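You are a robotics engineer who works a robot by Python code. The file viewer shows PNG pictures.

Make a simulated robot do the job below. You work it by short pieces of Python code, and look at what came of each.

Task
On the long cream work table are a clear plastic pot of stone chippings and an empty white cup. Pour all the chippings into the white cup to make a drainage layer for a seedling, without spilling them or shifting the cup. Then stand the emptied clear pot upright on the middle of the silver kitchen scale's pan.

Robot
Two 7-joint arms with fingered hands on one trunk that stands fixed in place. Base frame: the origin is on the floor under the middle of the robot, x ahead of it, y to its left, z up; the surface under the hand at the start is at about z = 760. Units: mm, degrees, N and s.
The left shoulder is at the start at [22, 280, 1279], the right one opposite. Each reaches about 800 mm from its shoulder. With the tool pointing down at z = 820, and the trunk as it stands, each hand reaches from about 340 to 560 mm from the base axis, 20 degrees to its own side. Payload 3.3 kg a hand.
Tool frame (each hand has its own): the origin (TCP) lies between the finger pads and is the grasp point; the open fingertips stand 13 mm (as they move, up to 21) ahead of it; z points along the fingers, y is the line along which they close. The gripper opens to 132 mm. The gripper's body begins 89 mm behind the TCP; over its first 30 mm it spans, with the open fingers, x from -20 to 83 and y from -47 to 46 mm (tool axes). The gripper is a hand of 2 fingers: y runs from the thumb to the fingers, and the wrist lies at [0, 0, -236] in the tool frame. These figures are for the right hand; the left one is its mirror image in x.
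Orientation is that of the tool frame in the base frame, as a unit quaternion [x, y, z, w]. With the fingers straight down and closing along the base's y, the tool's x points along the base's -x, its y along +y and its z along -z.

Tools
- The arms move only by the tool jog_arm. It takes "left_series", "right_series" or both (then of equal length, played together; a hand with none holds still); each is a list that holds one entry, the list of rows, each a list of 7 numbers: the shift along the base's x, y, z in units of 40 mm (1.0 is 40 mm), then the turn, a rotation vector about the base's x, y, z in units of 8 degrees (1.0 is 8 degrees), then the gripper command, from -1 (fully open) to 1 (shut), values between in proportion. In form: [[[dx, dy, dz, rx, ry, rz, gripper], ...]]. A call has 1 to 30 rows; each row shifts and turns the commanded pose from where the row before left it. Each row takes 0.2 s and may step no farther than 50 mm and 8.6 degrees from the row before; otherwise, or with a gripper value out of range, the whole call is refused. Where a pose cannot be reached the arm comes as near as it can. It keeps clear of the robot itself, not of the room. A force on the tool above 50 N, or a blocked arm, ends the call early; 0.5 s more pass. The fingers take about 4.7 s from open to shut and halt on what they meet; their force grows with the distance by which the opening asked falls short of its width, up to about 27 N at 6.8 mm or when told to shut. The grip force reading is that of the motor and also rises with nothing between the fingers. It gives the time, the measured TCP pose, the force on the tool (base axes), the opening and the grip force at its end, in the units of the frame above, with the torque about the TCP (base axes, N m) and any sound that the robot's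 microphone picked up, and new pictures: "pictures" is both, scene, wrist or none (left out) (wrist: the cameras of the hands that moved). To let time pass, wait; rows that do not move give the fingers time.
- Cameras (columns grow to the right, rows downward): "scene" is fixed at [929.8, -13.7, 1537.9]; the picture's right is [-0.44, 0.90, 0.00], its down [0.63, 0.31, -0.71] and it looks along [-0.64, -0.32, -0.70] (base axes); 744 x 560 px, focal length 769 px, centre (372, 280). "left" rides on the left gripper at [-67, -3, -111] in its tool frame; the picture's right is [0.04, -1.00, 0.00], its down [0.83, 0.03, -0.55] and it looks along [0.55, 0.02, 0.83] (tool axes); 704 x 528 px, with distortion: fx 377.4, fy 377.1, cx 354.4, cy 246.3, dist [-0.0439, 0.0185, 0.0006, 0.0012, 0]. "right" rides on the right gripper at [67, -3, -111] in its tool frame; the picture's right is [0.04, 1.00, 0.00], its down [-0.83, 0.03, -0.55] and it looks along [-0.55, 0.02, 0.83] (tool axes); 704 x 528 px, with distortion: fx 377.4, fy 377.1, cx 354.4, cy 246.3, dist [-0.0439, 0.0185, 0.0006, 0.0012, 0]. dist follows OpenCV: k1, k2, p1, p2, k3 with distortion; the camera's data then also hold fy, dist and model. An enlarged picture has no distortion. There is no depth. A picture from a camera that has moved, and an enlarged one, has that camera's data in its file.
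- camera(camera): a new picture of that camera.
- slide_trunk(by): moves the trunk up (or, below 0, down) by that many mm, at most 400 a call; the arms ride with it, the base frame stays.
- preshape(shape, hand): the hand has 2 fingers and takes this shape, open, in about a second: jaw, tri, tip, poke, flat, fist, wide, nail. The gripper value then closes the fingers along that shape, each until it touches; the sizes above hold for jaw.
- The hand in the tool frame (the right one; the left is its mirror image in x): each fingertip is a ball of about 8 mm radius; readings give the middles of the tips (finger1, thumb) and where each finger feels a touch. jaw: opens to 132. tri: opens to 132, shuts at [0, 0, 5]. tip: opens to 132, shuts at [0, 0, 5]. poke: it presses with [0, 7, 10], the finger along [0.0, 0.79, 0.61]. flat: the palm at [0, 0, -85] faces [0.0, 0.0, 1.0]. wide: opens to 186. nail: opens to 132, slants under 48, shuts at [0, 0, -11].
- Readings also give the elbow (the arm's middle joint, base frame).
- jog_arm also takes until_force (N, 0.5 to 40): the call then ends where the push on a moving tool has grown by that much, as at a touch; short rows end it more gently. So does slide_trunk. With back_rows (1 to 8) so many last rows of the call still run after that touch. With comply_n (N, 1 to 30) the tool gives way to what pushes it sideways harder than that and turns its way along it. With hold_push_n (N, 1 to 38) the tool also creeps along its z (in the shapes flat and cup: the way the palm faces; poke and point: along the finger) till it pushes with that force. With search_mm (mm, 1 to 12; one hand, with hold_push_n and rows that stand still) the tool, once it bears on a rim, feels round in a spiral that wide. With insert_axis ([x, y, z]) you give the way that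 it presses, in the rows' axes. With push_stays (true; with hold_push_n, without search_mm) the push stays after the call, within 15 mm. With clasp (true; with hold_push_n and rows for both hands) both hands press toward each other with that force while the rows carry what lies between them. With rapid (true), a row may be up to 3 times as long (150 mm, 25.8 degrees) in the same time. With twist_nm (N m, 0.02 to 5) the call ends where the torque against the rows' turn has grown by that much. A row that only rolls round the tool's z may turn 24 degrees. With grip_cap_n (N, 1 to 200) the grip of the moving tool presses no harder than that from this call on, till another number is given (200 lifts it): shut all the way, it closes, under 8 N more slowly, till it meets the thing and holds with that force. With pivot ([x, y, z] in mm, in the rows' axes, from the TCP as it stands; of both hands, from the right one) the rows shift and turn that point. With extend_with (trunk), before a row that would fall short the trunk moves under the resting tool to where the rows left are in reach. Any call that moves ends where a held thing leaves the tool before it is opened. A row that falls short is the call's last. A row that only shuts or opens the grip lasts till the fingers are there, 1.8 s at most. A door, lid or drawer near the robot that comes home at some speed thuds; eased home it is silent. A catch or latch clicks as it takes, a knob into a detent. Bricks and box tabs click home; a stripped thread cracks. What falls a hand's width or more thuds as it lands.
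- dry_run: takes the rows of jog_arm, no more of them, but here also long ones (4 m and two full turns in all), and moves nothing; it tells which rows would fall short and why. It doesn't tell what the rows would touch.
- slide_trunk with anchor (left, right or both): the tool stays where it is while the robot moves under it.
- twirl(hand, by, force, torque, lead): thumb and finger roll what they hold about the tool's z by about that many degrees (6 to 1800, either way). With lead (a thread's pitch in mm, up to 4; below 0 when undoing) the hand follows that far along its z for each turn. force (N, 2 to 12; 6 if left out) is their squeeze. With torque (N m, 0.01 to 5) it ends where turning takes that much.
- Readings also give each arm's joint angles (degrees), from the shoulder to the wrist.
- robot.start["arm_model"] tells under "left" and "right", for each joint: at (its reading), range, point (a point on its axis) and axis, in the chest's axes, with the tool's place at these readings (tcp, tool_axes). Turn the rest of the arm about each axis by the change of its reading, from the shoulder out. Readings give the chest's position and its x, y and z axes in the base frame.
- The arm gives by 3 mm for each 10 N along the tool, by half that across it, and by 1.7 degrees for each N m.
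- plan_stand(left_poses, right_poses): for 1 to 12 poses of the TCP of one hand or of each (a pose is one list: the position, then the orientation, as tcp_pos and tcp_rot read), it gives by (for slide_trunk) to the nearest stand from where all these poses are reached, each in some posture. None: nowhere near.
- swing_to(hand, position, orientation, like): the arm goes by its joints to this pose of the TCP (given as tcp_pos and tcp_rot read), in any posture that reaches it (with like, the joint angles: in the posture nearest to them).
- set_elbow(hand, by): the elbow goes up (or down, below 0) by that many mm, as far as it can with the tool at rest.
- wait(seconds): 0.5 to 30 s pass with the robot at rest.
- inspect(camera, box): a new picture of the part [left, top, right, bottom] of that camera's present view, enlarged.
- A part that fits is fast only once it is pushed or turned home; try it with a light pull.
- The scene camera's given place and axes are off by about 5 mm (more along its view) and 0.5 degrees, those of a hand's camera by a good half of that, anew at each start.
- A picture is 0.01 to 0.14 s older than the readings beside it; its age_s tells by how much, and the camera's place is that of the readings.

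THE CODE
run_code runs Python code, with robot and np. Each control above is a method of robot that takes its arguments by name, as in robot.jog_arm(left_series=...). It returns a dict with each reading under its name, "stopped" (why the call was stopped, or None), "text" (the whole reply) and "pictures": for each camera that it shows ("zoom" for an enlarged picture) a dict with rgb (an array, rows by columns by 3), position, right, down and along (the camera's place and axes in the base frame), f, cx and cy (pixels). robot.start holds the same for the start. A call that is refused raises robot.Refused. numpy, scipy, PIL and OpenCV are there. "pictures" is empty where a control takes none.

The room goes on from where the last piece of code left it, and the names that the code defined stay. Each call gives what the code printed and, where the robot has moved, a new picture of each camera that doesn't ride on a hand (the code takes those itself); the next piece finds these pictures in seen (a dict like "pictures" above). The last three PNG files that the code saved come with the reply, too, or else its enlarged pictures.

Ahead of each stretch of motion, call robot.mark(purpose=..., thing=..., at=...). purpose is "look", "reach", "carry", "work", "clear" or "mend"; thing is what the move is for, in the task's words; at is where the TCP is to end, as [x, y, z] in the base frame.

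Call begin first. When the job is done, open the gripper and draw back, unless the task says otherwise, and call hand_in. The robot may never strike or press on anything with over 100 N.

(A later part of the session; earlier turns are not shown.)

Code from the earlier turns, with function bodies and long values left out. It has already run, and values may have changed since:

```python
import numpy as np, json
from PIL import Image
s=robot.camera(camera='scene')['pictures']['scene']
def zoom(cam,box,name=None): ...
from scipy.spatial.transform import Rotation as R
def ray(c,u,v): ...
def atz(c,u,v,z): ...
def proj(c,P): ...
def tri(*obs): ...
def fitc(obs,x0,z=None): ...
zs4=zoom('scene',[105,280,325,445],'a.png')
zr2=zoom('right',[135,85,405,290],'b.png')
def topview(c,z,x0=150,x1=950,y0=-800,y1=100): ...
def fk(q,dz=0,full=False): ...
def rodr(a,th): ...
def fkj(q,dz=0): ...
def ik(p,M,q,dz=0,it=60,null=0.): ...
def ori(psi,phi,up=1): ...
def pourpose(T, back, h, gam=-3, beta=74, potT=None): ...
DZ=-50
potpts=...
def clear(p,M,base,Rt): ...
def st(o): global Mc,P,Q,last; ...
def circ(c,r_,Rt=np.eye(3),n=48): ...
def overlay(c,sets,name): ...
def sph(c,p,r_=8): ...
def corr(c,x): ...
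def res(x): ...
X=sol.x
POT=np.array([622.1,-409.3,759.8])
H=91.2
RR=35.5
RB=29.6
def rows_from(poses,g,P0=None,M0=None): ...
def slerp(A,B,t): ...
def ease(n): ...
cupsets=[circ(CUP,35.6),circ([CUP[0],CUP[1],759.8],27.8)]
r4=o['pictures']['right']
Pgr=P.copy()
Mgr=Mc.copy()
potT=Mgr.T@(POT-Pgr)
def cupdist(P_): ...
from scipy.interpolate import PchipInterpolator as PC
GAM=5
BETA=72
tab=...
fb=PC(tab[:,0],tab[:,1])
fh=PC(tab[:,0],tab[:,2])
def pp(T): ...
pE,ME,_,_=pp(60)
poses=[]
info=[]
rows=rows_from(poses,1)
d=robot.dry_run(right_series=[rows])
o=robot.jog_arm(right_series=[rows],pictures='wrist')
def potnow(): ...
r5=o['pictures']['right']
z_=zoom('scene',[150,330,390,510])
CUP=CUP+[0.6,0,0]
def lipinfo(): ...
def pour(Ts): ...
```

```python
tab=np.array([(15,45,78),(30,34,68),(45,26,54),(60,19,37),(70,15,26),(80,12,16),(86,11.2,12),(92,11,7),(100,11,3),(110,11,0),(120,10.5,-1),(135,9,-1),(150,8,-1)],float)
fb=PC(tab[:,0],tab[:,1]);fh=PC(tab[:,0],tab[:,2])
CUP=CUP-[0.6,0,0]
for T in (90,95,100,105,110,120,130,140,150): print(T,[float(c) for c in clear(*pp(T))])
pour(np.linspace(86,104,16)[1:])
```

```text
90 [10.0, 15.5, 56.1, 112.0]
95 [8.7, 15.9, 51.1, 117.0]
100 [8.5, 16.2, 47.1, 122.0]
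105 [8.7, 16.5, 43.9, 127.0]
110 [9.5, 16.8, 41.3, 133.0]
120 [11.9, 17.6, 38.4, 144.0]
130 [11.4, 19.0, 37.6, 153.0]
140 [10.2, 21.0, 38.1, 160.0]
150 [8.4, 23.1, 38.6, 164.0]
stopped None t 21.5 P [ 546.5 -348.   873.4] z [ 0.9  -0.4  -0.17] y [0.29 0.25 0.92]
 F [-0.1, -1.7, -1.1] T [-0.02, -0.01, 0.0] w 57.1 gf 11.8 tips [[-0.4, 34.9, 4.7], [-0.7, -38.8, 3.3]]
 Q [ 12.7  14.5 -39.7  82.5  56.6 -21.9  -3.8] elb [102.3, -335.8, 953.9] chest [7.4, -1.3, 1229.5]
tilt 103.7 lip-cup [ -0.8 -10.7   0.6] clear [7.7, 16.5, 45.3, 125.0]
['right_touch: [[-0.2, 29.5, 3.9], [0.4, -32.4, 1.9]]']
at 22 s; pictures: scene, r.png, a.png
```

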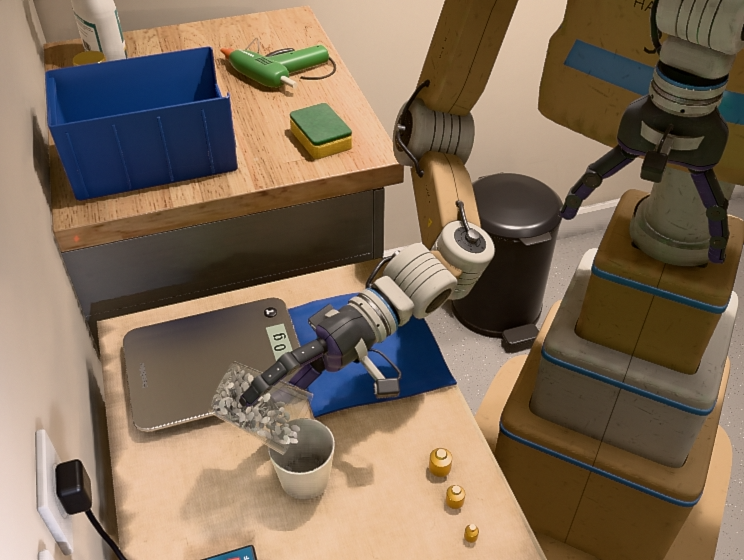

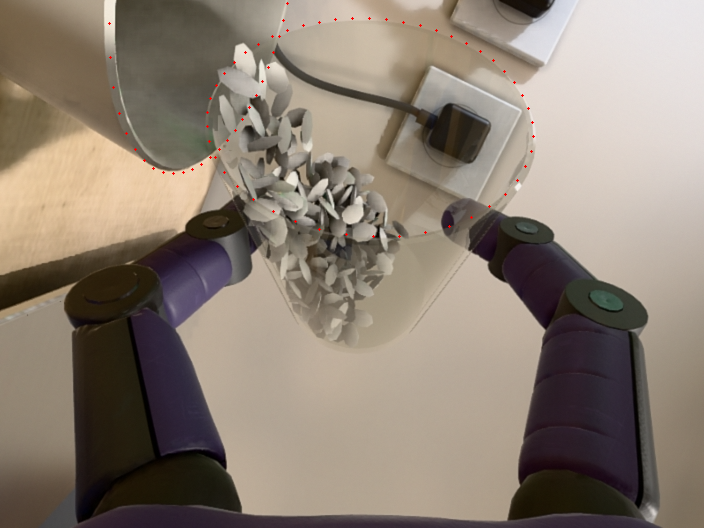

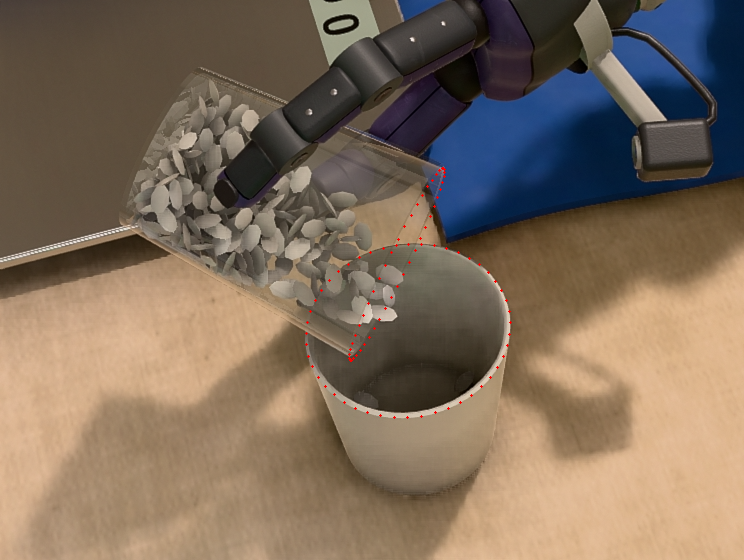

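```python
pour(np.linspace(104,118,23)[1:])
```

```text
stopped None t 29.2 P [ 547.2 -334.4  881.5] z [ 0.91 -0.42 -0.05] y [0.27 0.47 0.84]
 F [-0.3, -0.2, 0.3] T [0.01, -0.02, -0.02] w 57.1 gf 11.9 tips [[-0.4, 34.9, 4.7], [-0.7, -38.8, 3.3]]
 Q [ 14.9  11.4 -44.3  74.3  62.5 -13.3 -13.2] elb [113.6, -317.5, 951.0] chest [7.3, -1.2, 1229.5]
tilt 118.1 lip-cup [  0.6 -10.3  -0.2] clear [12.3, 17.6, 39.6, 142.0]
['right_touch: [[-0.1, 29.3, 3.9], [-0.1, -32.7, 1.8]]']
at 29 s; pictures: scene, r.png, a.png
```

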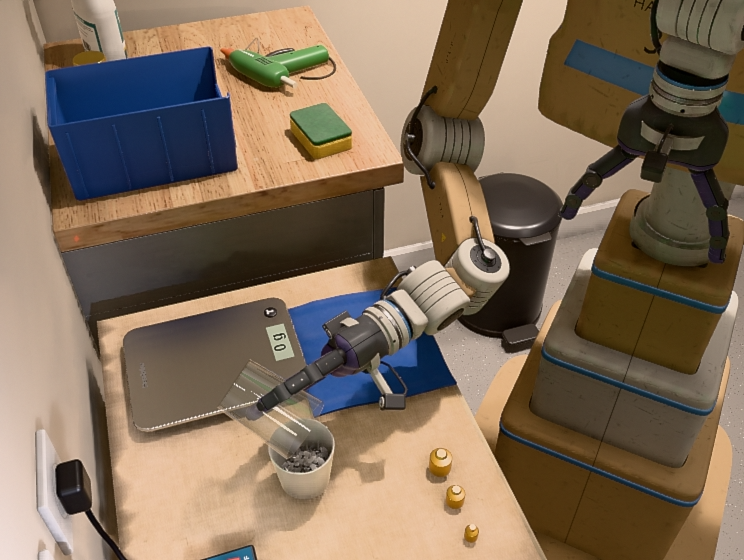

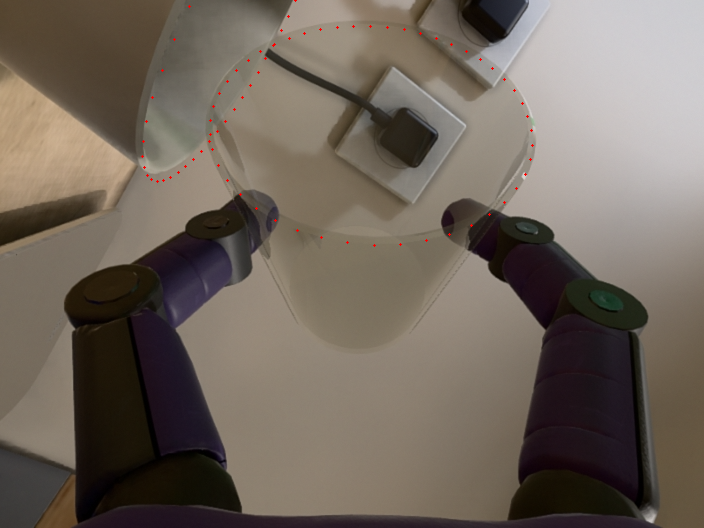

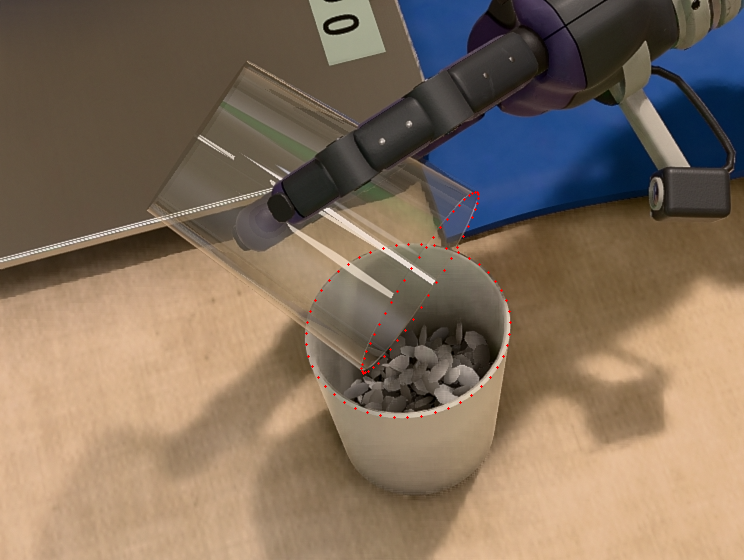

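```python
zoom('right',[160,0,600,370],'a.png')
zoom('scene',[90,300,500,560],'b.png')
av=np.array([1,-1,0])/2**.5;bv=np.array([1,1,0])/2**.5
def edges(c,E):
    L=[]
    for e in E:
        a,b=[atz(corr(c,X),*uv,778.4)[:2] for uv in e];L.append((a,b-a))
    C=[]
    for i in range(4):
        (a,d),(b,e)=L[i],L[(i+1)%4];t=np.linalg.solve(np.stack([d,-e],1),b-a);C.append(a+t[0]*d)
    return np.array(C)
C1=edges(zs4,[((100,164),(560,61)),((614,90),(692,320)),((670,371),(160,506)),((93,475),(62,210))])
C2=edges(zr2,[((100,266),(295,43)),((355,42),(562,252)),((562,295),(335,484)),((290,487),(120,367))])
print(C1,C1.mean(0),C2,C2.mean(0),[np.linalg.norm(C1[i]-C1[i-1]).round() for i in range(4)])
PAN=np.r_[(C1.mean(0)+C2.mean(0))/2,778.4]
z_=zoom('scene',[105,280,325,445]);overlay(corr(z_,X),[circ(PAN,RB),PAN[None],np.c_[C1,np.full(4,778.4)]],'c.png')
```

```text
[[ 317.57 -460.24]
 [ 436.53 -343.24]
 [ 590.94 -497.13]
 [ 469.22 -615.77]] [ 453.57 -479.1 ] [[ 316.37 -460.49]
 [ 435.99 -343.44]
 [ 587.1  -496.26]
 [ 471.07 -615.95]] [ 452.63 -479.04] [np.float64(217.0), np.float64(167.0), np.float64(218.0), np.float64(170.0)]
at 29 s; pictures: a.png, b.png, c.png
```

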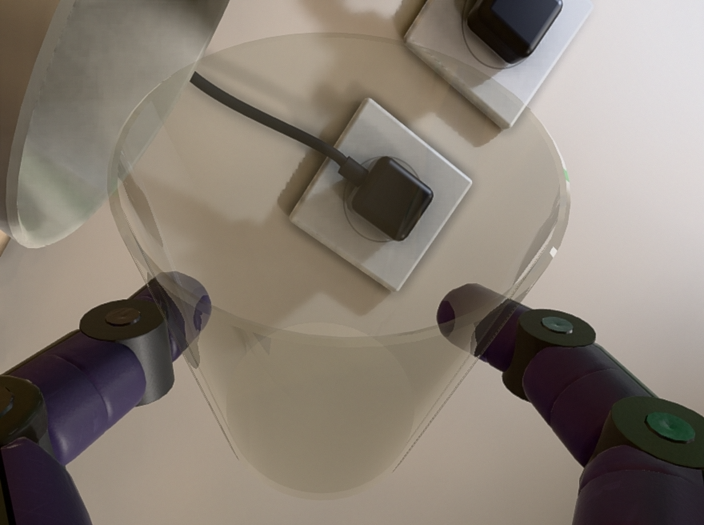

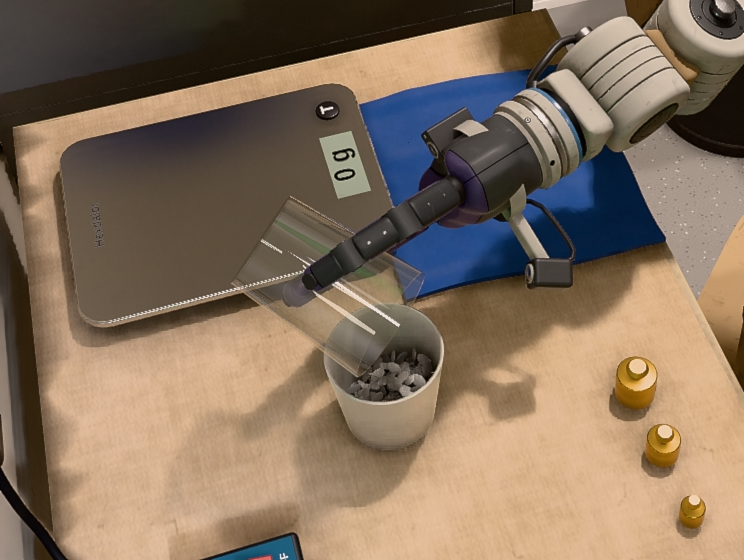

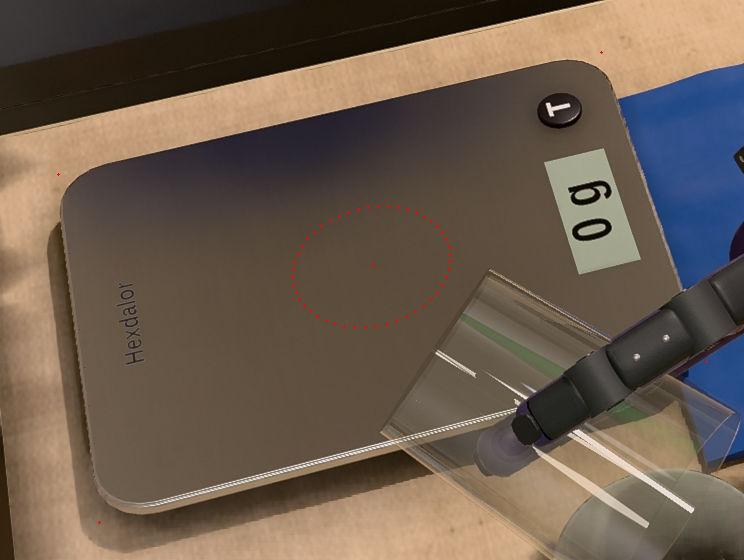

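```python
Mp=R.from_euler('z',-27,degrees=True).as_matrix()@Mgr
TGT=PAN+[2,-2,0]
Pp=TGT-Mp@potT
pE=Pp+[0,0,8]
poses=[];info=[];q=Q.copy()
for t in ease(24):
    c1=P+[0,-45,32];c2=pE+[5,8,70]
    p=(1-t)**3*P+3*t*(1-t)**2*c1+3*t*t*(1-t)*c2+t**3*pE
    u=1-(1-t)**1.25
    M=slerp(Mc,Mp,u);poses.append((p,M));Rt=M@Mgr.T;base=p+M@potT
    q,e,pts=ik(p,M,q,DZ)
    info.append([*clear(p,M,base,Rt)[:3],(potpts@Rt.T+base)[:,2].min(),*pts[3],*pts[5]])
print(np.array(info).T.round());print('sponge',atz(s,322,125,893))
rows=rows_from(poses,1);mx=np.linalg.norm(np.array(rows)[:,3:6],axis=1).max()*8;print(mx)
d=robot.dry_run(right_series=[rows]);print(d['text'])
assert np.array(info)[:,:3].min()>10 and mx<8.6 and 'every row is in reach' in d['text']
robot.mark(purpose='carry',thing="emptied clear pot to the middle of the scale's pan",at=Pp.round(1).tolist())
o=robot.jog_arm(right_series=[rows],pictures='wrist');st(o);print(pE,np.degrees(R.from_matrix(Mc@Mp.T).as_rotvec()))
r6=o['pictures']['right'];overlay(corr(r6,X),potnow()+[np.vstack([np.linspace(np.r_[C1[i],778.4],np.r_[C1[i-1],778.4],20) for i in (3,)])],'r.png')
z_=zoom('scene',[110,255,350,435]);overlay(corr(z_,X),potnow(),'a.png')
```

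```text
[[  13.   14.   17.   20.   24.   29.   34.   41.   49.   58.   68.   78.   89.   99.  108.  116.  123.  128.  132.  134.  136.  137.  137.  137.]
 [  18.   18.   19.   20.   21.   24.   27.   32.   37.   44.   52.   60.   68.   77.   85.   92.   98.  102.  106.  108.  109.  110.  110.  110.]
 [  40.   41.   43.   46.   52.   60.   69.   80.   91.  104.  116.  128.  140.  151.  162.  171.  178.  184.  189.  191.  193.  193.  193.  193.]
 [ 826.  828.  832.  837.  844.  851.  859.  861.  857.  853.  848.  843.  838.  833.  827.  822.  816.  810.  804.  799.  794.  790.  787.  786.]
 [ 114.  114.  113.  111.  108.  104.   99.   93.   85.   76.   66.   55.   43.   31.   20.   10.    2.   -4.   -8.  -10.  -12.  -12.  -12.  -12.]
 [-317. -317. -318. -318. -319. -321. -324. -327. -332. -337. -343. -350. -357. -364. -371. -376. -379. -381. -382. -382. -382. -381. -381. -380.]
 [ 954.  954.  953.  953.  952.  951.  950.  949.  948.  947.  946.  947.  947.  949.  950.  952.  954.  955.  956.  956.  956.  956.  956.  956.]
 [ 333.  334.  335.  335.  335.  335.  333.  330.  325.  320.  313.  306.  298.  290.  282.  275.  269.  264.  260.  258.  256.  255.  254.  254.]
 [-235. -236. -237. -239. -243. -248. -255. -264. -274. -286. -300. -314. -329. -344. -357. -370. -381. -390. -397. -403. -406. -408. -410. -410.]
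 [ 895.  897.  902.  907.  914.  922.  930.  938.  946.  953.  959.  963.  965.  965.  964.  960.  956.  951.  945.  939.  934.  929.  926.  925.]]
sponge [  80.52 -517.78  893.  ]
8.2925899725099
every row is in reach
right fingertips at the last pose, as now bent (base frame): [[448.0, -516.0, 822.0], [473.0, -447.0, 822.0]]
stopped None t 34.5 P [ 456.  -482.   824.3] z [ 0.85 -0.31 -0.42] y [-0.35 -0.94 -0.  ]
 F [-0.5, -0.7, -0.1] T [0.0, 0.0, -0.01] w 57.1 gf 12.1 tips [[-0.4, 34.9, 4.7], [-0.9, -38.0, 3.8]]
 Q [-13.   20.8   4.2 101.1   9.8 -28.6 113.7] elb [-12.6, -388.7, 960.5] chest [6.7, -2.6, 1228.7]
[ 455.74 -482.42  825.3 ] [ 0.02  0.12 -0.41]
at 35 s; pictures: scene, r.png, a.png
```

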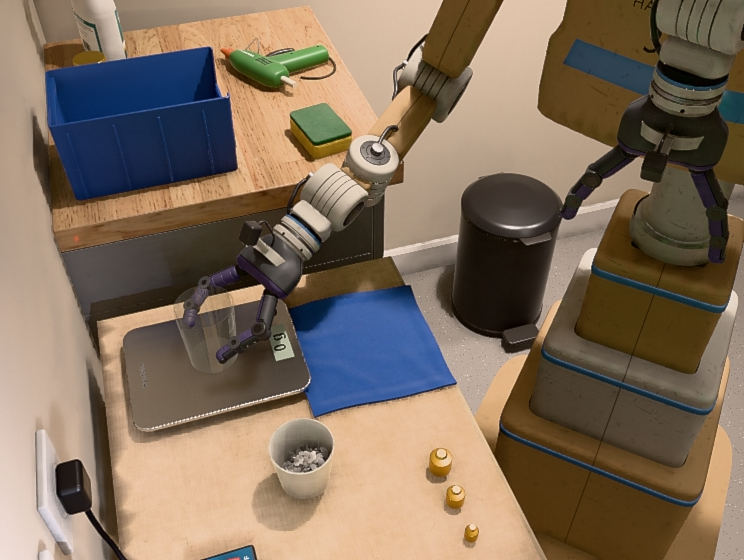

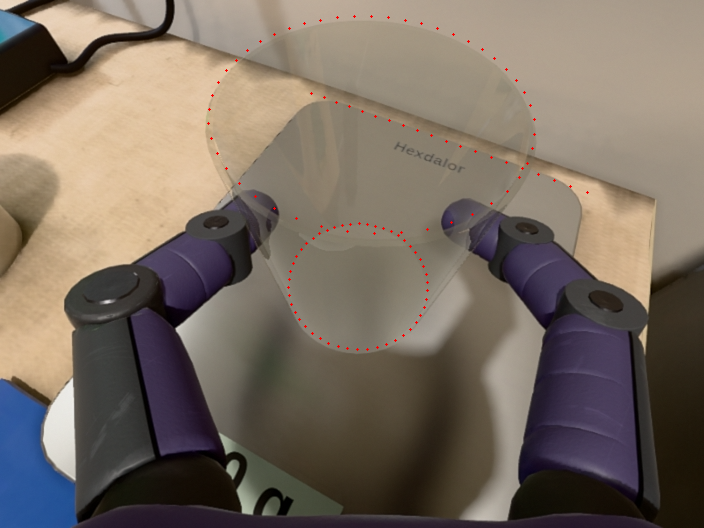

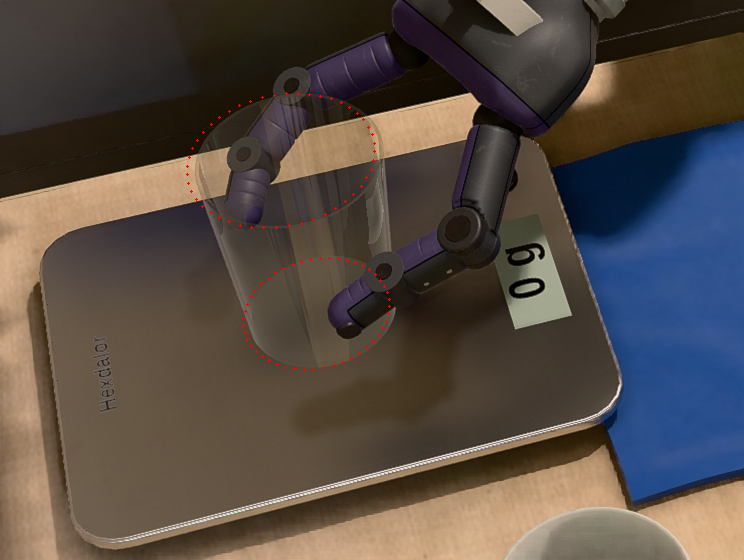

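```python
robot.mark(purpose='carry',thing="emptied clear pot to the middle of the scale's pan",at=Pp.round(1).tolist())
rows=[[0,0,-d/40,0,0,0,1] for d in (2,2,1.5,1,1,1,1,1,1,1)]
o=robot.jog_arm(right_series=[rows],until_force=2,pictures='wrist');st(o)
Image.fromarray(o['pictures']['right']['rgb']).save('r.png')
z_=zoom('scene',[110,255,350,435]);overlay(corr(z_,X),[circ(PAN,RB)],'a.png')
```

```text
stopped stopped in row 8 (right hand): the force on the tool changed by as much as was asked; the commanded pose now lies on the row's line, as far along as the tool got t 36.6 P [ 454.9 -482.6  816.5] z [ 0.85 -0.31 -0.42] y [-0.34 -0.94 -0.  ]
 F [1.0, -0.5, 1.4] T [0.04, 0.01, -0.01] w 57.1 gf 12.4 tips [[-0.4, 34.9, 4.7], [-0.9, -38.0, 3.8]]
 Q [-12.8  20.4   4.1  99.4   9.8 -27.  113.5] elb [-13.7, -385.0, 959.2] chest [6.6, -2.3, 1228.7]
at 37 s; pictures: scene, r.png, a.png
```

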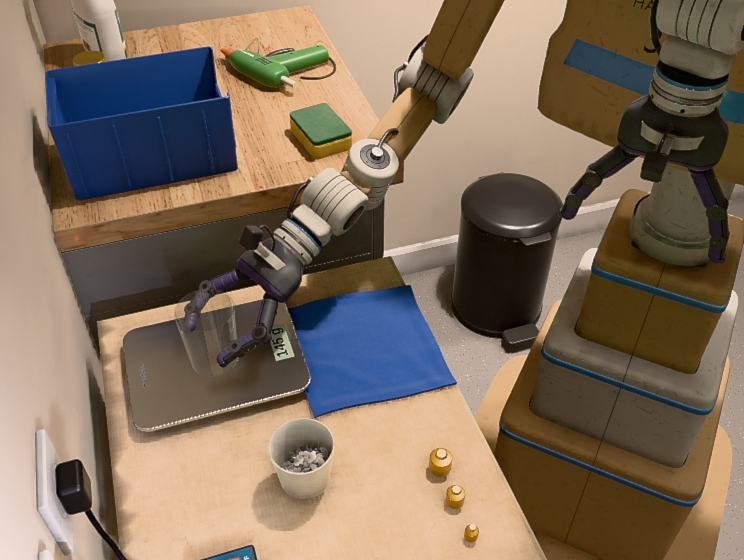

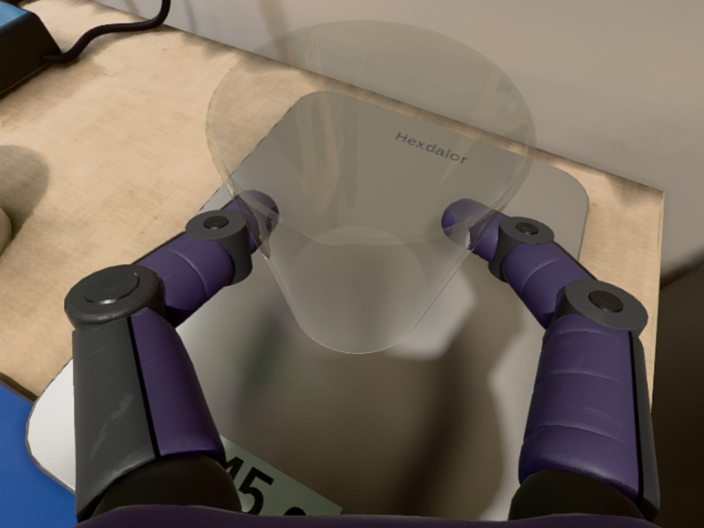

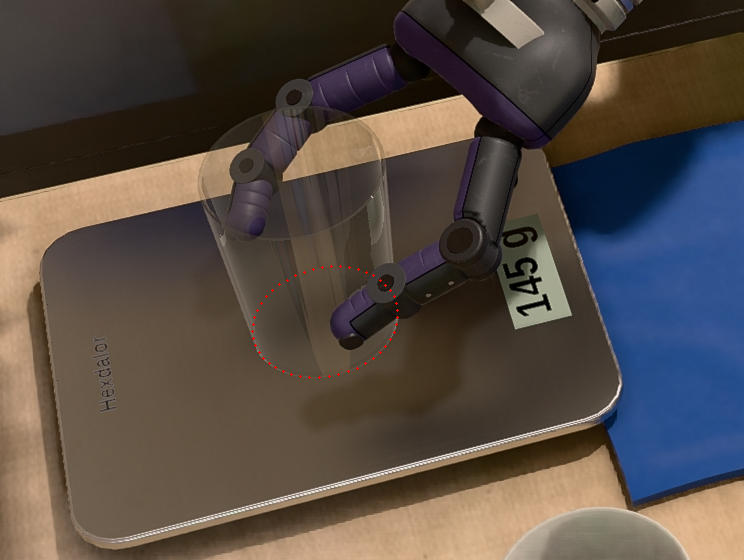

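```python
hd=Mc[:,2]*[1,1,0];hd/=np.linalg.norm(hd)
pE=P-85*hd+[0,0,115]
robot.mark(purpose='clear',thing='emptied clear pot',at=pE.round(1).tolist())
o=robot.jog_arm(right_series=[[[0,0,0,0,0,0,-0.6]]]);st(o)
if o['right_gripper_width']>90:
    c1=P-65*hd+[0,0,35]
    poses=[((1-t)**2*P+2*t*(1-t)*c1+t*t*pE,Mc) for t in ease(10)]
    q=Q.copy()
    for p,M in poses[1::2]:
        q,e,pts=ik(p,M,q,DZ);print(pts[3].round(),pts[4].round(),pts[5].round())
    rows=rows_from(poses,-1)
    d=robot.dry_run(right_series=[rows]);print(d['text'])
    assert 'every row is in reach' in d['text']
    o=robot.jog_arm(right_series=[rows],pictures='wrist');st(o)
    Image.fromarray(o['pictures']['right']['rgb']).save('r.png')
z_=zoom('scene',[90,260,490,560]);overlay(corr(z_,X),[circ(PAN,RB)]+cupsets[:1],'a.png')
zoom('scene',[230,400,390,520],'b.png');
```

```text
stopped None t 38.0 P [ 454.9 -482.7  816.3] z [ 0.85 -0.31 -0.42] y [-0.34 -0.94 -0.  ]
 F [0.4, -0.2, -0.6] T [-0.01, 0.0, -0.01] w 104.2 gf 0.1 tips [[-1.0, 61.0, 5.3], [-0.1, -60.8, 5.0]]
 Q [-12.8  20.4   4.1  99.4   9.9 -27.  113.5] elb [-13.7, -385.0, 959.2] chest [6.6, -2.5, 1228.7]
[ -25. -384.  959.] [ 172. -393.  924.] [ 242. -405.  925.]
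[ -52. -384.  965.] [ 146. -385.  941.] [ 216. -395.  947.]
[ -76. -386.  974.] [ 123. -379.  968.] [ 193. -387.  981.]
[ -88. -392.  982.] [ 111. -377.  996.] [ 179. -382. 1016.]
[ -90. -397.  985.] [ 107. -378. 1009.] [ 174. -380. 1032.]
every row is in reach
right fingertips at the last pose, as now bent (base frame): [[359.0, -512.0, 929.0], [401.0, -397.0, 930.0]]
stopped None t 40.5 P [ 377.3 -453.8  932.5] z [ 0.85 -0.31 -0.43] y [-0.34 -0.94 -0.  ]
 F [-0.2, 1.1, -0.5] T [0.03, -0.02, -0.03] w 132.0 gf 0.2 tips [[0.1, 73.5, 5.1], [-0.7, -75.3, 5.2]]
 Q [-29.9  22.2  10.4 135.8  11.9 -48.1 112.8] elb [-91.0, -394.2, 985.5] chest [6.0, -2.7, 1228.9]
at 40 s; pictures: scene, r.png, a.png, b.png
```

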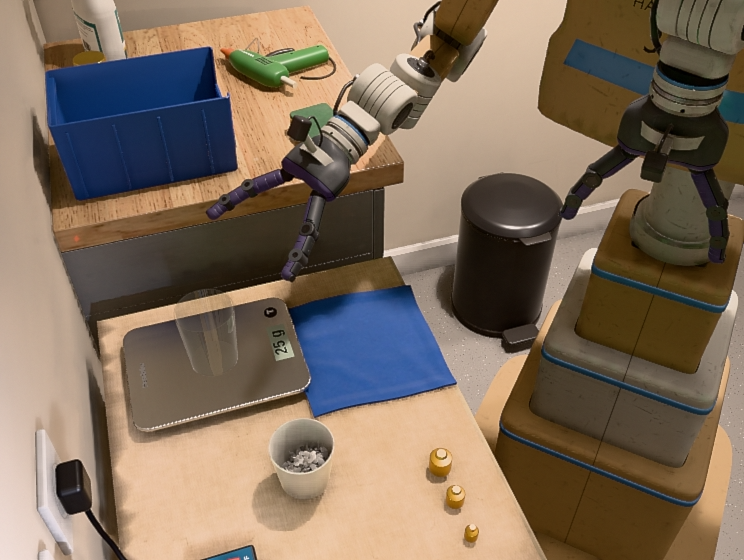

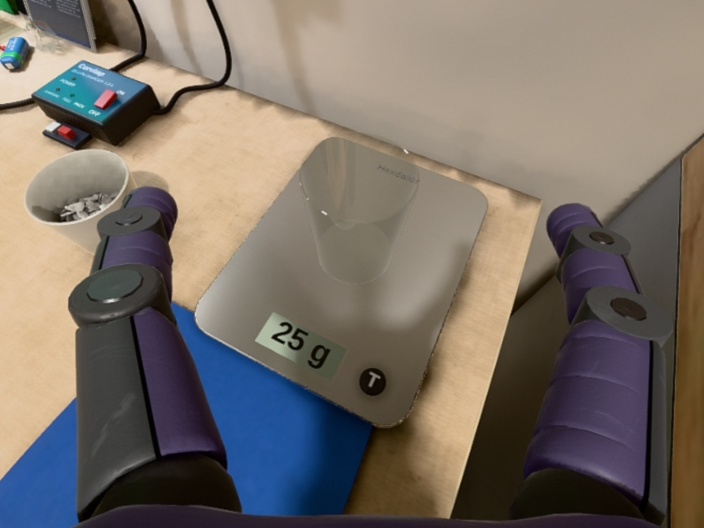

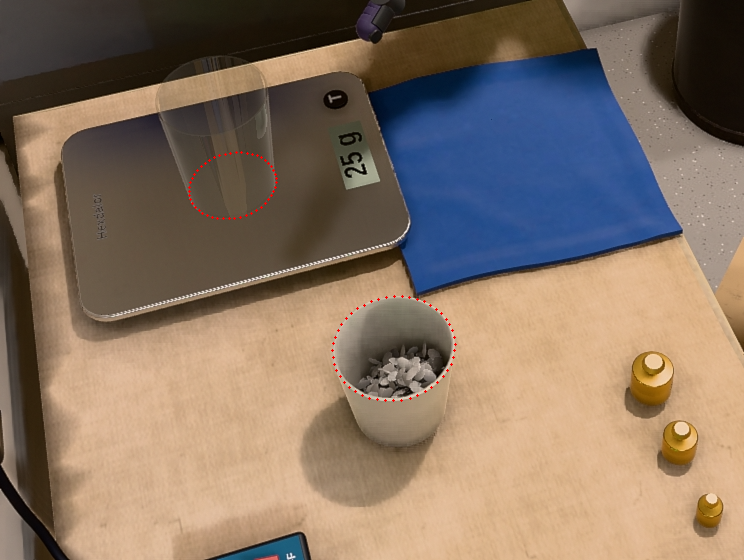

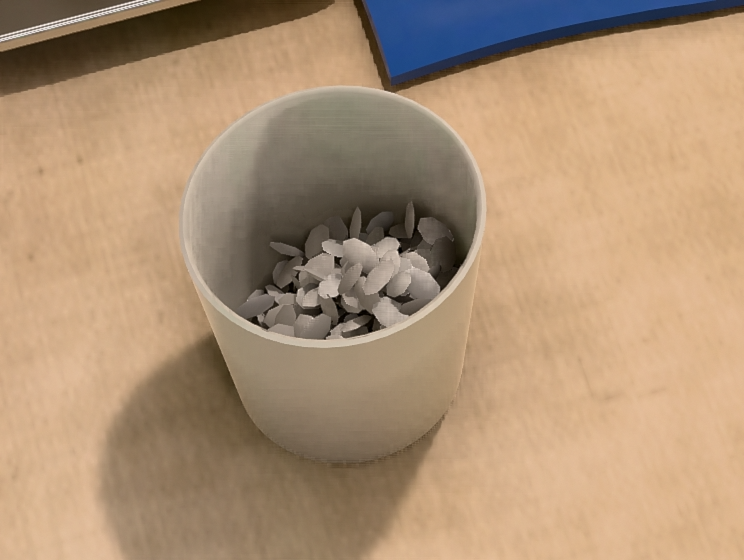

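Request:
hand_in()

```text
Handed in.
```

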